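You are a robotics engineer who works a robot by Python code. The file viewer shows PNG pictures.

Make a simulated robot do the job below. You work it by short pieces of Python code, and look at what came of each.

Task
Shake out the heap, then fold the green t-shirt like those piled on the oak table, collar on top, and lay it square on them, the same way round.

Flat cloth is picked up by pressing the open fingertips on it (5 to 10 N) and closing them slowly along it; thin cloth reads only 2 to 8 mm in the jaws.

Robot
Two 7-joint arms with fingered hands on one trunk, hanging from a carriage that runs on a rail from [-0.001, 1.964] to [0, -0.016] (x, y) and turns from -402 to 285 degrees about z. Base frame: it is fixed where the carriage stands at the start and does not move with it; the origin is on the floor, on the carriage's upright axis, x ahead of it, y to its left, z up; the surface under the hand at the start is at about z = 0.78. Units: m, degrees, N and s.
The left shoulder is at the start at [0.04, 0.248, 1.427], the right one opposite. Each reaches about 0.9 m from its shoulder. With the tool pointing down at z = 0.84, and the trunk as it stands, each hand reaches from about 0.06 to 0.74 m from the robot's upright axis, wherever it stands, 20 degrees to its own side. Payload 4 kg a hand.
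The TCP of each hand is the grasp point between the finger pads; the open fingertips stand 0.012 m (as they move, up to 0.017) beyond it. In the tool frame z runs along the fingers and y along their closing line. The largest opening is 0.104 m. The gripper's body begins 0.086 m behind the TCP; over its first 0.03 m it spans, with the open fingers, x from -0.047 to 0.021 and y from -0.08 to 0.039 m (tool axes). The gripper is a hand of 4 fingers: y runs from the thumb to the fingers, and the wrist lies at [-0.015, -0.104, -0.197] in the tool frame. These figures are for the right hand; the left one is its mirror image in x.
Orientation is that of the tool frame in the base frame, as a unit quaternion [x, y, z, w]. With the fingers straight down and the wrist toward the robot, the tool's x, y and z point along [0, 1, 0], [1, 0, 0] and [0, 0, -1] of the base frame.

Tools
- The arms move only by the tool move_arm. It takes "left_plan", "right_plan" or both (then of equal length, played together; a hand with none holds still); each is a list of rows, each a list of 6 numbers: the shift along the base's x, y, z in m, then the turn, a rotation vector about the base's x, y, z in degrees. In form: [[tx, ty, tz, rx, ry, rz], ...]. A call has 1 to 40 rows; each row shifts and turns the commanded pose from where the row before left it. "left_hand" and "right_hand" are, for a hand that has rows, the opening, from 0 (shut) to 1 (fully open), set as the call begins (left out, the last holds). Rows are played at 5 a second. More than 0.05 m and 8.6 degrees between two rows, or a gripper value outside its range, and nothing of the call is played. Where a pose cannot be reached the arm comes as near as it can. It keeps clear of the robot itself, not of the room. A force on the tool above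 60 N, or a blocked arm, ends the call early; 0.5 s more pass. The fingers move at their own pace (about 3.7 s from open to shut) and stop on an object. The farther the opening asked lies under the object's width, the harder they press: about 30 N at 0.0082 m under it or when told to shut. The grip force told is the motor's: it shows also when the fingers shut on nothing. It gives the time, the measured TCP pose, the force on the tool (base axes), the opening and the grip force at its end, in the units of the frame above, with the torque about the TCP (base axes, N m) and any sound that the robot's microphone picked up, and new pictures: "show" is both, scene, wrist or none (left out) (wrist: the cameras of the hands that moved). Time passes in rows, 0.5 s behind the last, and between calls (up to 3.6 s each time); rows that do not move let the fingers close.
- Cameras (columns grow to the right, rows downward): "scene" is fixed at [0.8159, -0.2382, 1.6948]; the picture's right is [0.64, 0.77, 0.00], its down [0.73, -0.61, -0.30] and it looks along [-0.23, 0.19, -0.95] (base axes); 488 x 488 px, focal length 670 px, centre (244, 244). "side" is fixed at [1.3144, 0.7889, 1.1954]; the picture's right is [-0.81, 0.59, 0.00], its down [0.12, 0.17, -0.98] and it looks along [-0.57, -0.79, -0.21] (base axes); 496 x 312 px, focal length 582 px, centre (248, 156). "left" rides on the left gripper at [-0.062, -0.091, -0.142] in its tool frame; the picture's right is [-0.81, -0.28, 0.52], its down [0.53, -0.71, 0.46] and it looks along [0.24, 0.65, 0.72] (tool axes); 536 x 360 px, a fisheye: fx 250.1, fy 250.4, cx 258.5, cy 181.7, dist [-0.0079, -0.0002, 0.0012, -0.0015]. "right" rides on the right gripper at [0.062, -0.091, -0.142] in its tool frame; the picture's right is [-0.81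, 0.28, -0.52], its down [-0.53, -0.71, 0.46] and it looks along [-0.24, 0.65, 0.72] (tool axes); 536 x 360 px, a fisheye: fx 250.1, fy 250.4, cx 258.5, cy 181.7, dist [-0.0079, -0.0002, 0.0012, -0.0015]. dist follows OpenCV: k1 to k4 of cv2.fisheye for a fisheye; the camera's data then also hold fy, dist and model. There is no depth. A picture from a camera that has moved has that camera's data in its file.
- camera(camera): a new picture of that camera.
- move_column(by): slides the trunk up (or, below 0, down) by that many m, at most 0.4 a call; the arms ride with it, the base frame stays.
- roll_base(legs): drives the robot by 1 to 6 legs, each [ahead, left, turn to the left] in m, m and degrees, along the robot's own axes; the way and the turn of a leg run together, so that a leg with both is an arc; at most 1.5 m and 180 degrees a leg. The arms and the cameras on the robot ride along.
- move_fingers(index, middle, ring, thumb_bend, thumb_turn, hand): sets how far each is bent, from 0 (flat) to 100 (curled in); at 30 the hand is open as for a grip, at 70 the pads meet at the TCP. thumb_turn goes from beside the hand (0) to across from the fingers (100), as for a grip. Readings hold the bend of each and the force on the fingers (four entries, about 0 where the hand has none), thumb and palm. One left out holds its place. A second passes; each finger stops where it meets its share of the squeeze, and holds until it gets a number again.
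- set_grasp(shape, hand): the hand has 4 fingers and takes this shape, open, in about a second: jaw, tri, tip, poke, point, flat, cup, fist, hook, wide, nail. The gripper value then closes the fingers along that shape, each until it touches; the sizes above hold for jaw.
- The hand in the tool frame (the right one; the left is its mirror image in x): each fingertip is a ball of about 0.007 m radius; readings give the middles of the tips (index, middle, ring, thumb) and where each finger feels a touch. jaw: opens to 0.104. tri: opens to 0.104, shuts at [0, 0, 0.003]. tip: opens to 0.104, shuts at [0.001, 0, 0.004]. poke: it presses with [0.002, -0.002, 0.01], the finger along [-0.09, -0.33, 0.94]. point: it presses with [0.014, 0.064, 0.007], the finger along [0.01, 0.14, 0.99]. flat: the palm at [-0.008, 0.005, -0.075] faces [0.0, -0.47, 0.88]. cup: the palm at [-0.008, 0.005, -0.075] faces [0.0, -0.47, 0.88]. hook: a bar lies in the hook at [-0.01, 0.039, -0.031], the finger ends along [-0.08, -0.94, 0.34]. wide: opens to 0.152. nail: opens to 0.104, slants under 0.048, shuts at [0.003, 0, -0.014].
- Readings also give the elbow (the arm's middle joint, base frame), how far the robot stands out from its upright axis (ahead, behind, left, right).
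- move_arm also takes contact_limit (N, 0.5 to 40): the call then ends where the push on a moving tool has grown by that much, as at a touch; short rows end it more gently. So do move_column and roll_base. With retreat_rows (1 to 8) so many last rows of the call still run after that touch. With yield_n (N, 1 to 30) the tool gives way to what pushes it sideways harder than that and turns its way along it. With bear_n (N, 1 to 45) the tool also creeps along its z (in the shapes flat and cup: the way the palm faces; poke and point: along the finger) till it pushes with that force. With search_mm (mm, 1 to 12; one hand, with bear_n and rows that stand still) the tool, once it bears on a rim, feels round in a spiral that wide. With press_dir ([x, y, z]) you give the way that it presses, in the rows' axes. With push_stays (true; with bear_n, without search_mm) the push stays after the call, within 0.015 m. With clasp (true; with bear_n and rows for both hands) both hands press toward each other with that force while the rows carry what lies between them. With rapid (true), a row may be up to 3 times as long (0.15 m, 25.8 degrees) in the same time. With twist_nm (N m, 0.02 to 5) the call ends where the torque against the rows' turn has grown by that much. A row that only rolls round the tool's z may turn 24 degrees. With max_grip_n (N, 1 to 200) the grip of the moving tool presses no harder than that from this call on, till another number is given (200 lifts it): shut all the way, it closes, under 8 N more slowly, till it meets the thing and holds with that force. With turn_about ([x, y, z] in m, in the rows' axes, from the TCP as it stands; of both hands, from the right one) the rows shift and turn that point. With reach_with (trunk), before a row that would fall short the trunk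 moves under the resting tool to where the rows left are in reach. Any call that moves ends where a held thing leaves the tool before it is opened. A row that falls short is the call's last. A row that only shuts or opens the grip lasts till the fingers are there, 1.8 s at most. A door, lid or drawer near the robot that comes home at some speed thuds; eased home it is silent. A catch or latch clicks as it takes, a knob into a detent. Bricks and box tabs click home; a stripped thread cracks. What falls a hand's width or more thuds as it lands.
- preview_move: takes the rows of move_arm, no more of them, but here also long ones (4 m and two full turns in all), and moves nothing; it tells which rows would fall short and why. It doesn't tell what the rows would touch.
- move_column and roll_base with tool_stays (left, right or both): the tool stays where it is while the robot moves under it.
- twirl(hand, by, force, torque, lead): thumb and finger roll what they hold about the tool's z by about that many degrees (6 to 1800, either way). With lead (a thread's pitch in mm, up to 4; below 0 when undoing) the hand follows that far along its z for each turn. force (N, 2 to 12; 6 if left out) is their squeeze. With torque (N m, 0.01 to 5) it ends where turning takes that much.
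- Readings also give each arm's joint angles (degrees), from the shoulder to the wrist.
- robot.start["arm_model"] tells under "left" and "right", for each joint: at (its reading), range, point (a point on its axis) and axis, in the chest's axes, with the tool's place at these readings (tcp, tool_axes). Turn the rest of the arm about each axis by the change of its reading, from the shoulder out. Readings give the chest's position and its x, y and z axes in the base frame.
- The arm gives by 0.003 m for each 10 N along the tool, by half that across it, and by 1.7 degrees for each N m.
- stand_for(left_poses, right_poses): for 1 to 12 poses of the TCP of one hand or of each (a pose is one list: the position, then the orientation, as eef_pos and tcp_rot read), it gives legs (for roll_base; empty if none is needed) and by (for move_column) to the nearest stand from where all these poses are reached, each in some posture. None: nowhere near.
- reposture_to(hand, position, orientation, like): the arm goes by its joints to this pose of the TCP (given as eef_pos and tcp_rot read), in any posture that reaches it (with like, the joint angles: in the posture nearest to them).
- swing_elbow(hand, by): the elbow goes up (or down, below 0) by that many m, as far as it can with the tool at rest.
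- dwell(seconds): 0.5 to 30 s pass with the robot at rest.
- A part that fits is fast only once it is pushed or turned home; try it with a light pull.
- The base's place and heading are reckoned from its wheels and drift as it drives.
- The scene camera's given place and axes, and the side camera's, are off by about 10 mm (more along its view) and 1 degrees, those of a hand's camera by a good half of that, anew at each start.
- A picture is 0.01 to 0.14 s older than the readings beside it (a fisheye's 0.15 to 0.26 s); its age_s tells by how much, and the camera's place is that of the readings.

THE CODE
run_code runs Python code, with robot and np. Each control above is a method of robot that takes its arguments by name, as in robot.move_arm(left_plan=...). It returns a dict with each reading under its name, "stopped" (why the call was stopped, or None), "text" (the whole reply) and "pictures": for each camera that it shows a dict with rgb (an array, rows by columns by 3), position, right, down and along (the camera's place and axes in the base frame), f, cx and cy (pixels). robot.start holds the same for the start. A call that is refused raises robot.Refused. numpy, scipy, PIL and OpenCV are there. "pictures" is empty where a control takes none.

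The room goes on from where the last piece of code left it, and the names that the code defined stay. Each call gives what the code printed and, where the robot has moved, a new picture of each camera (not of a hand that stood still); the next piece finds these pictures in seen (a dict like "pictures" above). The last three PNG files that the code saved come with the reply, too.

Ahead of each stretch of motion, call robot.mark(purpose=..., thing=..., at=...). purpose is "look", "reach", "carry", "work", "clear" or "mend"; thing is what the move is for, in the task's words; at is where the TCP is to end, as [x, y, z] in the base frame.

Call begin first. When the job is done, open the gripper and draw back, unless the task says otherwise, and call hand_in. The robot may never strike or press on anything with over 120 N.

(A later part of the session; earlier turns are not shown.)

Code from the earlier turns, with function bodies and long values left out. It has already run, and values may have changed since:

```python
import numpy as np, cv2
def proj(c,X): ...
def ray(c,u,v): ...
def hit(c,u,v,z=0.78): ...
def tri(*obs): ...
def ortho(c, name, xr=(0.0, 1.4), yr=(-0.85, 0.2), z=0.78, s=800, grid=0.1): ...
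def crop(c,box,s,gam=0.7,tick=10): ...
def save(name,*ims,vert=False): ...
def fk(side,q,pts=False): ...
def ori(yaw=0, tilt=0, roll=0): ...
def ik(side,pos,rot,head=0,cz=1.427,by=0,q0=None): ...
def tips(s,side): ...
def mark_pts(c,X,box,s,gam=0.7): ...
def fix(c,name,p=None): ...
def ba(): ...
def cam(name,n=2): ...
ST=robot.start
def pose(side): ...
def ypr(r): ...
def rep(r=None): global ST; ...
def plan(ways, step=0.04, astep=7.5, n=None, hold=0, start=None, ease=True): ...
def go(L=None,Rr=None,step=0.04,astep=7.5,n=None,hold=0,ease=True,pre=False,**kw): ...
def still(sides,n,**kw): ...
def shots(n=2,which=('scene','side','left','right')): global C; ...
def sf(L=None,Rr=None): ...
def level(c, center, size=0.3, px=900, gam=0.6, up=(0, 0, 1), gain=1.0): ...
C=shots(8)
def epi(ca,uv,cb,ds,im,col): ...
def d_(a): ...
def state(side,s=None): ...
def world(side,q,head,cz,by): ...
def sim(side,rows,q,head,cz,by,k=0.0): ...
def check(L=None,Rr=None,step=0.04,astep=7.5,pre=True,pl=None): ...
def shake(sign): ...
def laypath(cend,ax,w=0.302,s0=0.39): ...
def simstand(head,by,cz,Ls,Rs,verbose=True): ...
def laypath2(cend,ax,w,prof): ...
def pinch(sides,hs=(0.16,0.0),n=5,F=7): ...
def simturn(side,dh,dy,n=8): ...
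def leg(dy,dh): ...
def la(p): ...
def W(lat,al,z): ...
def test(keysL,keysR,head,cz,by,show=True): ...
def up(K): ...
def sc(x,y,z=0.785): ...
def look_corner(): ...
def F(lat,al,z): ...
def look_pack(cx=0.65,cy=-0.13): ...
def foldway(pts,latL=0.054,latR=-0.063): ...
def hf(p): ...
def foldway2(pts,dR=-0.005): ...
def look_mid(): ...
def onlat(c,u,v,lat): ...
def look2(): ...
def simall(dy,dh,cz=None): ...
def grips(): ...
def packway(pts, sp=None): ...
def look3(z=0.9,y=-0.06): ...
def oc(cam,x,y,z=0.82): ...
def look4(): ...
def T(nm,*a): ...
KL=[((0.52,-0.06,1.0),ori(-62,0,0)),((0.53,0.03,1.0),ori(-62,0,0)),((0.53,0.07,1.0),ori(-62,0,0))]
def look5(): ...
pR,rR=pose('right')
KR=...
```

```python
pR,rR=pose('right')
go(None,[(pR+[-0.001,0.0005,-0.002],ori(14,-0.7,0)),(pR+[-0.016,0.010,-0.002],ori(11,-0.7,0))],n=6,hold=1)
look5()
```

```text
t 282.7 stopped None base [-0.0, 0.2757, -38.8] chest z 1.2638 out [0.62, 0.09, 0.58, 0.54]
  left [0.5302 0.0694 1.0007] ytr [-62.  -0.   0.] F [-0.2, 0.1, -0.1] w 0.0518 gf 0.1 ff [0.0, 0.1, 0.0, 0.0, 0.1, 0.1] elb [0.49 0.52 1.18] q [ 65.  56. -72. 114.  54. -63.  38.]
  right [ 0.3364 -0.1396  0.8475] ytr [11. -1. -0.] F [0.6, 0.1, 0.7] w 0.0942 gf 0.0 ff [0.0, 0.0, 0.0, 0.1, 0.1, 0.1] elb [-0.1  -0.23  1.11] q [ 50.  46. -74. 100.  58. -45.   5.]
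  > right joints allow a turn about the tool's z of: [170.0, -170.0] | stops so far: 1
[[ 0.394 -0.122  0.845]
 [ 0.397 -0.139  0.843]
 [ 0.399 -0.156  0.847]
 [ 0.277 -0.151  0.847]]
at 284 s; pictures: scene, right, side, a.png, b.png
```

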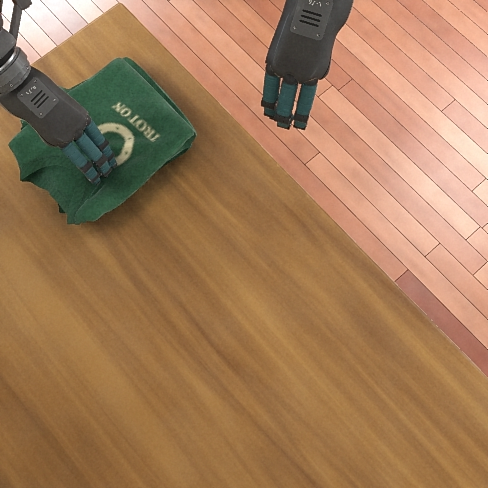

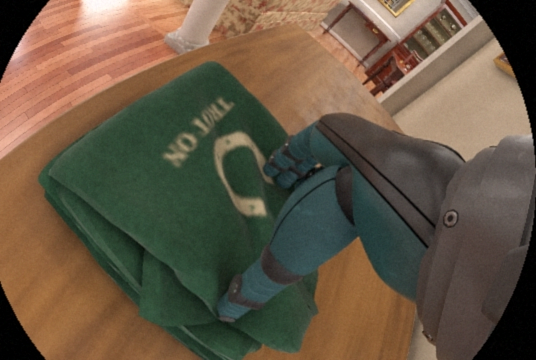

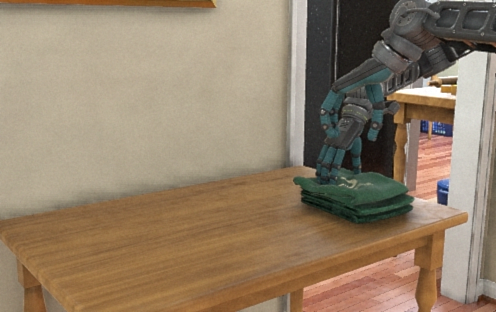

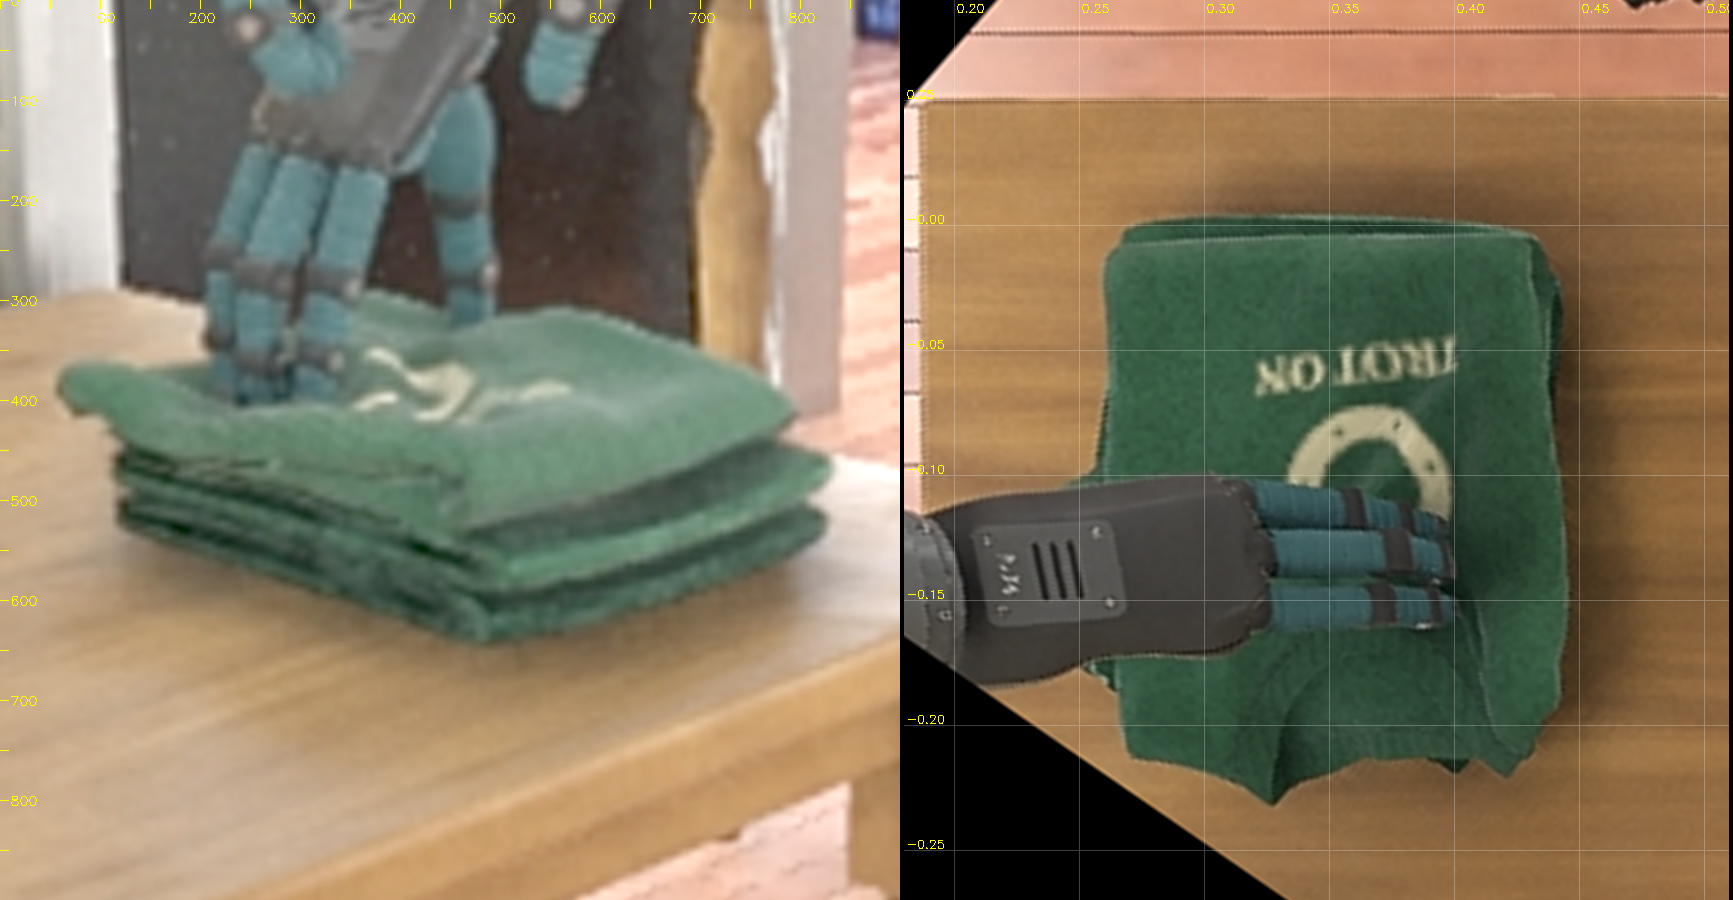

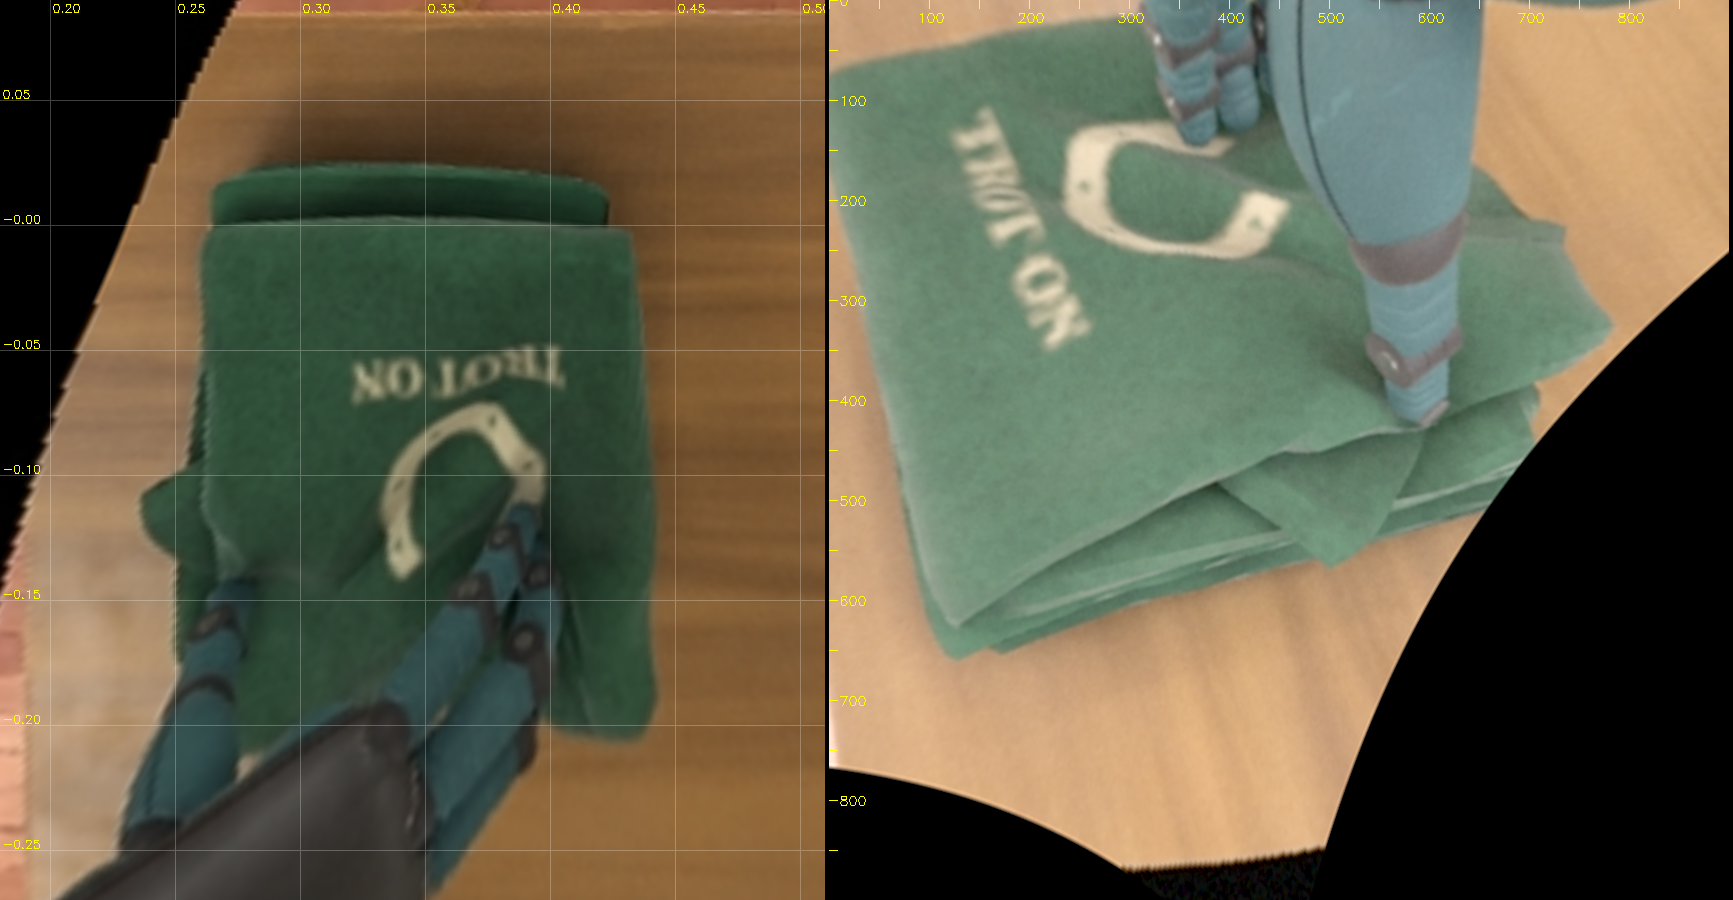

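```python
pR,rR=pose('right')
KR=[(pR+[0,0,0.03],None),((0.29,-0.17,0.94),ori(12,0,0)),((0.235,-0.20,0.98),ori(14,0,0))]
check(None,KR,step=0.025)
robot.mark(purpose='clear',thing='green t-shirt (folded, on the pile)',at=[0.235,-0.20,0.98])
go(None,KR,step=0.022,astep=6,hold=1)
shots(5)
save('a.png',level(C['side'],(0.345,-0.1,0.82),0.32,900,gam=0.65,gain=1.2)['t'],ortho(C['scene'],None,(0.18,0.51),(-0.27,0.09),z=0.835,s=2500,grid=0.05))
save('b.png',ortho(C['left'],None,(0.18,0.51),(-0.27,0.09),z=0.838,s=2500,grid=0.05),level(C['right'],(0.32,-0.11,0.83),0.32,900,gam=0.6,gain=1.3)['t'])
for k in ('scene','left'):
    im=ortho(C[k],None,(0.18,0.51),(-0.27,0.05),z=0.835,s=1000,grid=0).astype(int)
    m=((im[...,1]>im[...,0]+8)&(im[...,1]>im[...,2]+2)).astype(np.uint8)
    n_,lab,st,ce=cv2.connectedComponentsWithStats(m); i=1+np.argmax(st[1:,4]); ys,xs=np.nonzero(lab==i)
    P=np.c_[0.18+xs/1000,0.05-ys/1000]; print(k,'area',st[i,4]/1e6,'centre',P.mean(0).round(3),'x',P[:,0].min(),P[:,0].max(),'y',P[:,1].min(),P[:,1].max(),cv2.minAreaRect((P*1000).astype(np.float32)))
c0=dict(C['scene']); c0['rgb']=robot.start['pictures']['scene']['rgb']
im=ortho(c0,None,(0.18,0.47),(-0.27,0.05),z=0.815,s=1000,grid=0).astype(int)
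m=((im[...,1]>im[...,0]+8)&(im[...,1]>im[...,2]+2)).astype(np.uint8)
n_,lab,st,ce=cv2.connectedComponentsWithStats(m); i=1+np.argmax(st[1:,4]); ys,xs=np.nonzero(lab==i)
P=np.c_[0.18+xs/1000,0.05-ys/1000]; print('pile at start: area',st[i,4]/1e6,'centre',P.mean(0).round(3),'x',P[:,0].min(),P[:,0].max(),'y',P[:,1].min(),P[:,1].max(),cv2.minAreaRect((P*1000).astype(np.float32)))
```

```text
right rows 9 elbow min y -0.251 min z 1.116 | wrist min y -0.240 min z 1.058 | err 0.000 end q [ 56.  70. -66. 117.  82. -51. -10.] elbow [-0.22 -0.25  1.2 ]
every row is in reach
t 288.7 stopped None base [-0.0, 0.2757, -38.8] chest z 1.2639 out [0.62, 0.09, 0.58, 0.62]
  left [0.5302 0.0696 1.0007] ytr [-62.  -0.   0.] F [-0.2, 0.1, -0.1] w 0.0518 gf 0.1 ff [0.0, 0.1, 0.1, 0.0, 0.0, 0.0] elb [0.49 0.52 1.18] q [ 65.  56. -72. 114.  54. -63.  38.]
  right [ 0.235  -0.1999  0.9801] ytr [14. -0. -0.] F [0.0, 0.1, 0.0] w 0.0958 gf 0.1 ff [0.0, 0.0, 0.0, 0.0, 0.0, 0.1] elb [-0.21 -0.25  1.2 ] q [ 56.  70. -66. 117.  82. -51. -10.]
  > right joints allow a turn about the tool's z of: [160.0, -170.0] | stops so far: 1
scene area 0.038113 centre [ 0.348 -0.11 ] x 0.238 0.446 y -0.23100000000000004 0.0030000000000000027 ((342.0, -114.0), (234.0, 208.0), 90.0)
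left area 0.039096 centre [ 0.344 -0.096] x 0.235 0.443 y -0.21800000000000003 0.023000000000000003 ((337.27490234375, -94.04620361328125), (207.78053283691406, 238.7844696044922), 4.166504859924316)
pile at start: area 0.035269 centre [ 0.342 -0.1  ] x 0.252 0.433 y -0.21700000000000003 0.009000000000000001 ((341.24090576171875, -103.08758544921875), (225.10699462890625, 179.93429565429688), 88.45184326171875)
at 290 s; pictures: scene, right, side, a.png, b.png
```

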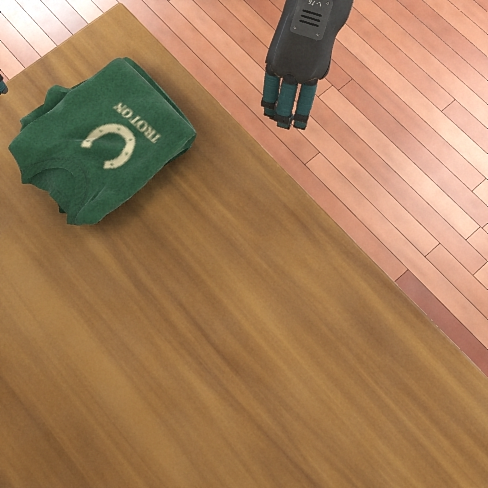

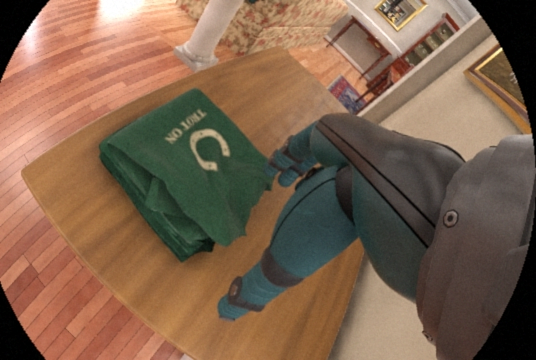

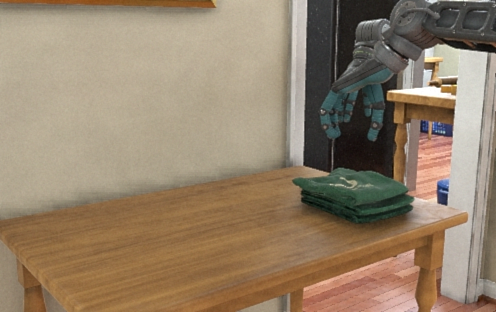

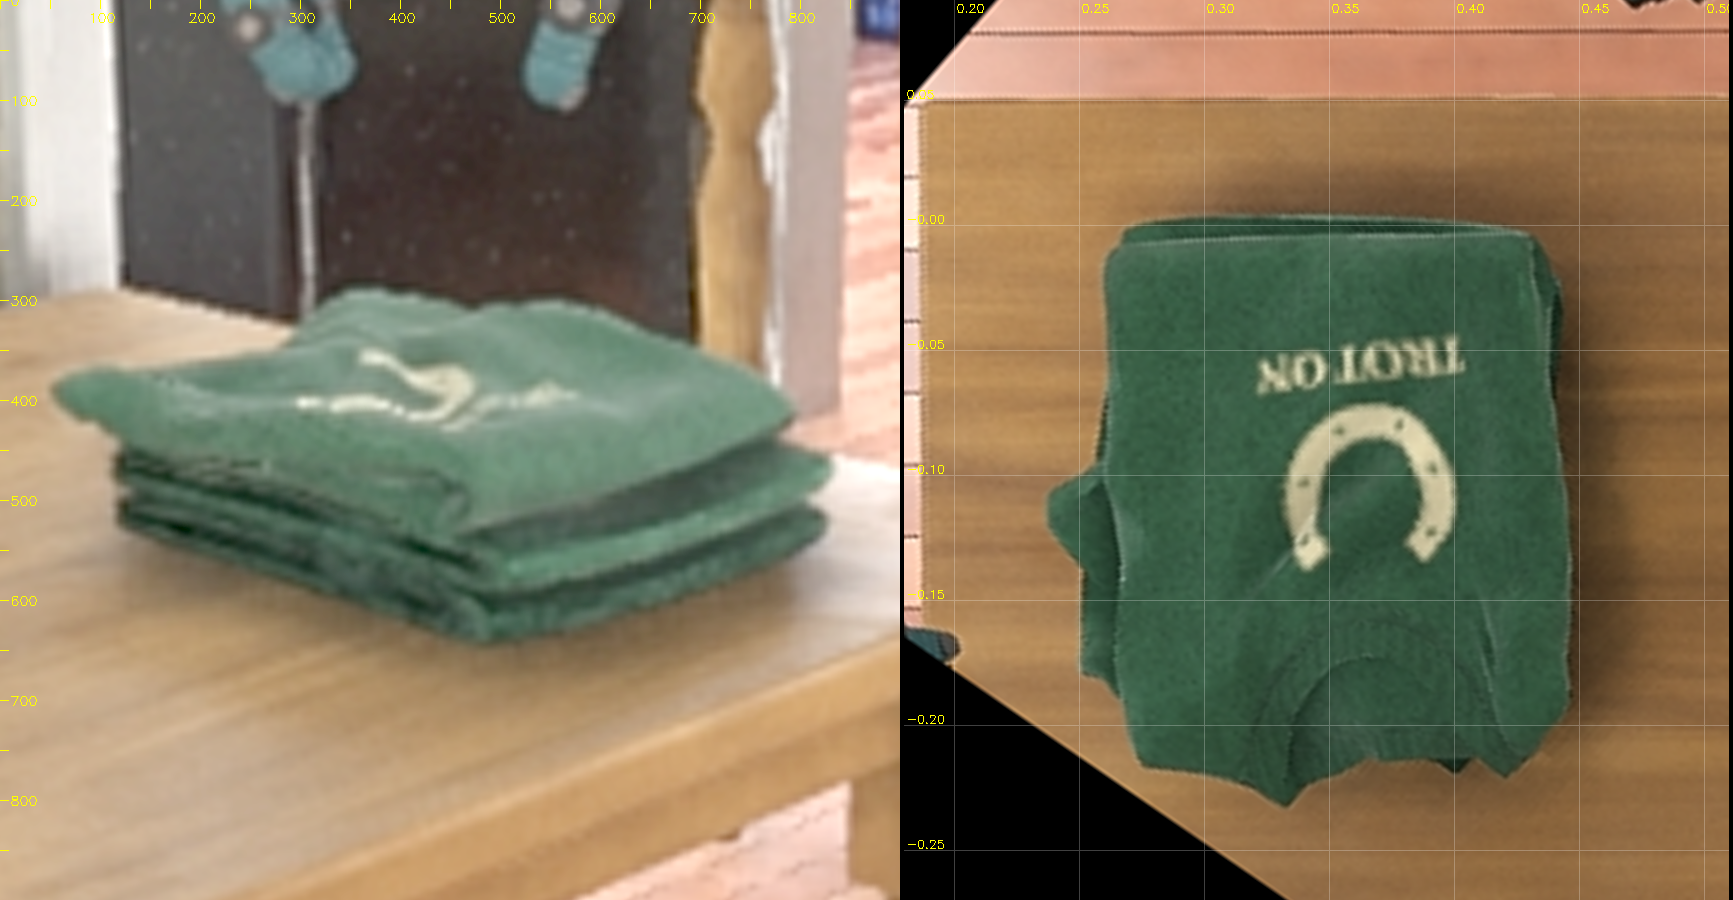

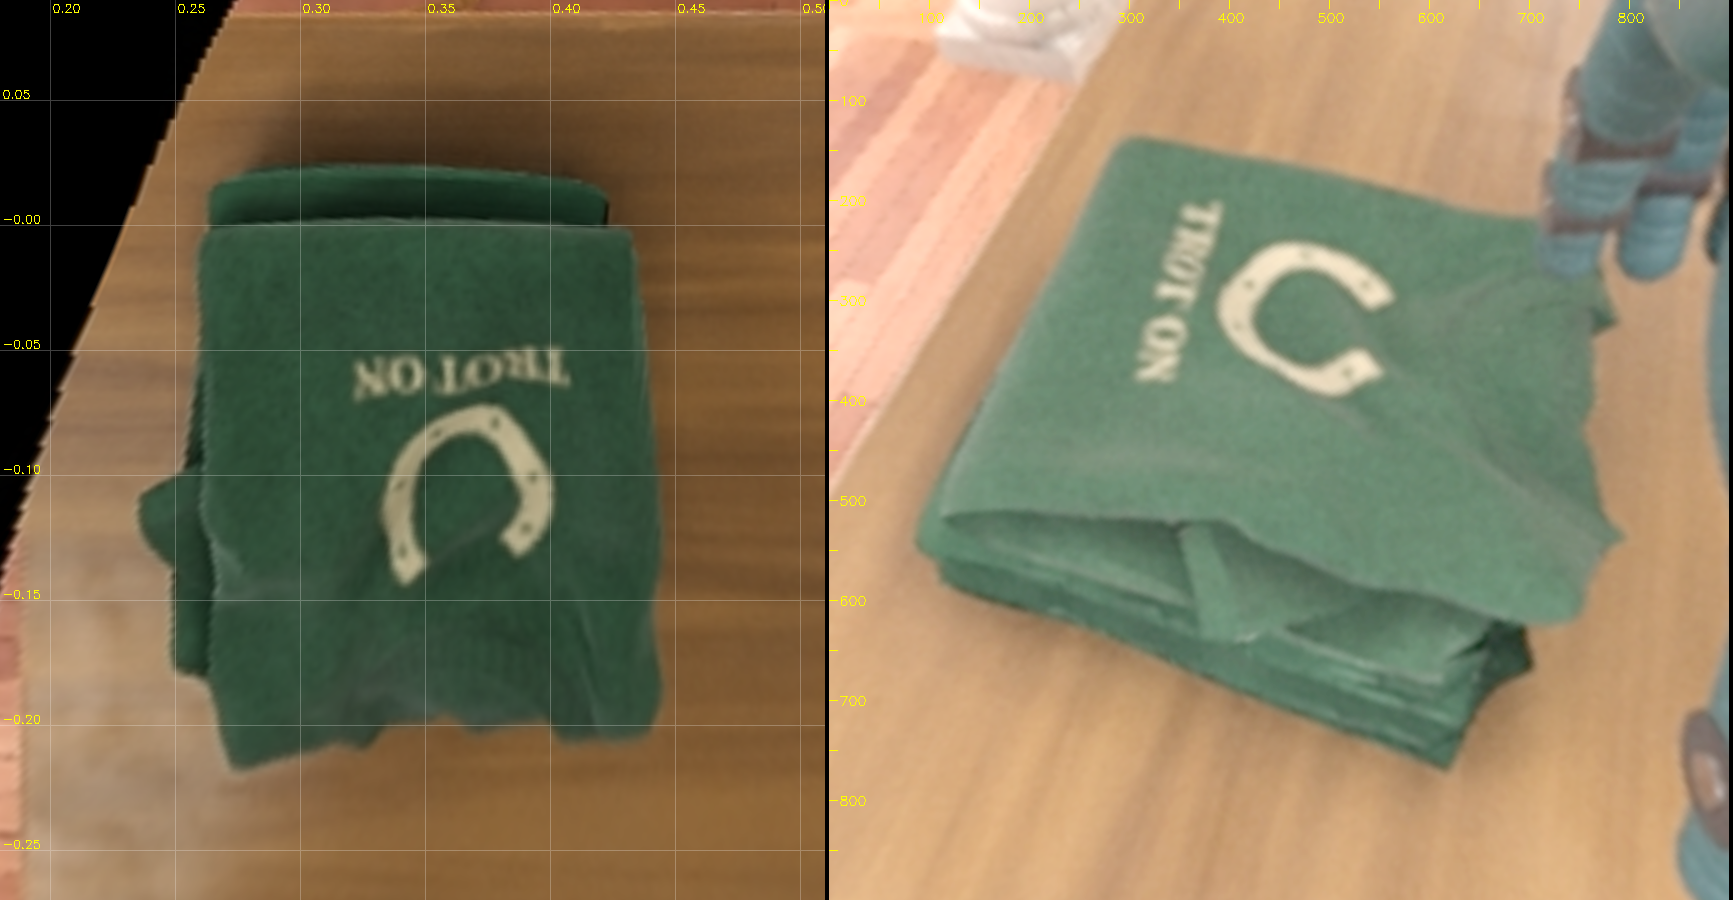

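```python
cs=level(C['side'],(0.345,-0.1,0.82),0.32,900)
def onx(c,u,v,x):
    d=c['along']+c['right']*(u-c['cx'])/c['f']+c['down']*(v-c['cy'])/c['f']; return (c['position']+d*(x-c['position'][0])/d[0]).round(3)
print('near bump',onx(cs,555,300,0.275),'near shoulder',onx(cs,360,290,0.275),'far edge',onx(cs,330,440,0.44),'far shoulder',onx(cs,100,370,0.425))
before=C['scene']['rgb'].astype(float)
rep(robot.dwell(seconds=1.0))
shots(5)
print('change',np.abs(C['scene']['rgb'].astype(float)-before)[40:240,0:210].mean())
save('a.png',robot.start['pictures']['scene']['rgb'],C['scene']['rgb'])
save('b.png',robot.start['pictures']['side']['rgb'],C['side']['rgb'])
```

```text
near bump [ 0.275 -0.112  0.861] near shoulder [ 0.275 -0.212  0.849] far edge [ 0.44  -0.066  0.849] far shoulder [ 0.425 -0.195  0.848]
t 293.2 stopped None base [-0.0, 0.2757, -38.8] chest z 1.2639 out [0.62, 0.09, 0.58, 0.62]
  left [0.5301 0.0695 1.0007] ytr [-62.  -0.   0.] F [-0.4, 0.1, -0.1] w 0.0518 gf 0.0 ff [0.0, 0.0, 0.1, 0.0, 0.0, 0.0] elb [0.49 0.52 1.18] q [ 65.  56. -72. 114.  54. -63.  38.]
  right [ 0.2351 -0.1999  0.98  ] ytr [14. -0. -0.] F [0.0, 0.1, -0.1] w 0.0958 gf 0.1 ff [0.0, 0.1, 0.0, 0.1, 0.0, 0.0] elb [-0.21 -0.25  1.2 ] q [ 56.  70. -66. 117.  82. -51. -10.]
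  > stops so far: 1
change 0.798404761904762
at 295 s; pictures: scene, side, a.png, b.png
```

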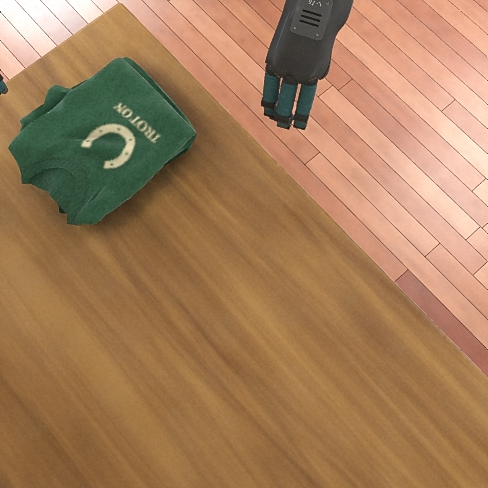

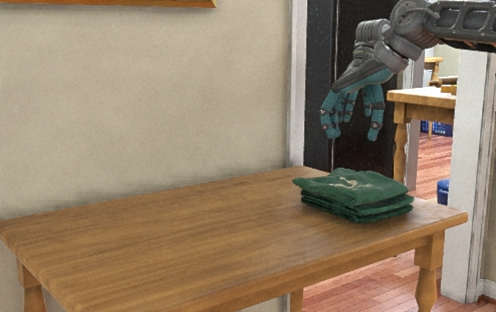

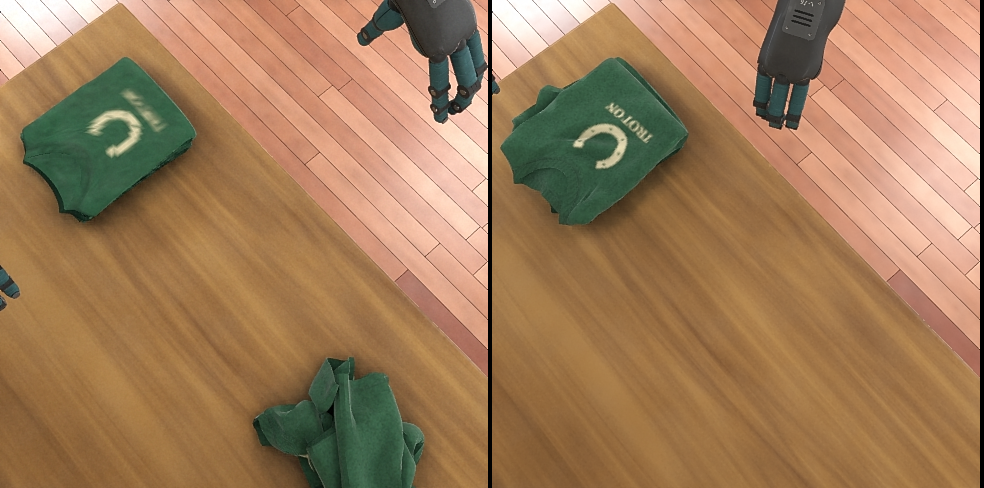

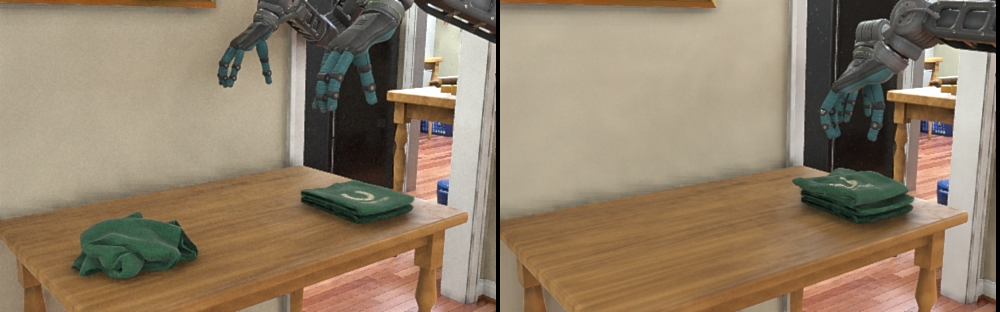

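Request:
hand_in()

```text
Handed in.
```

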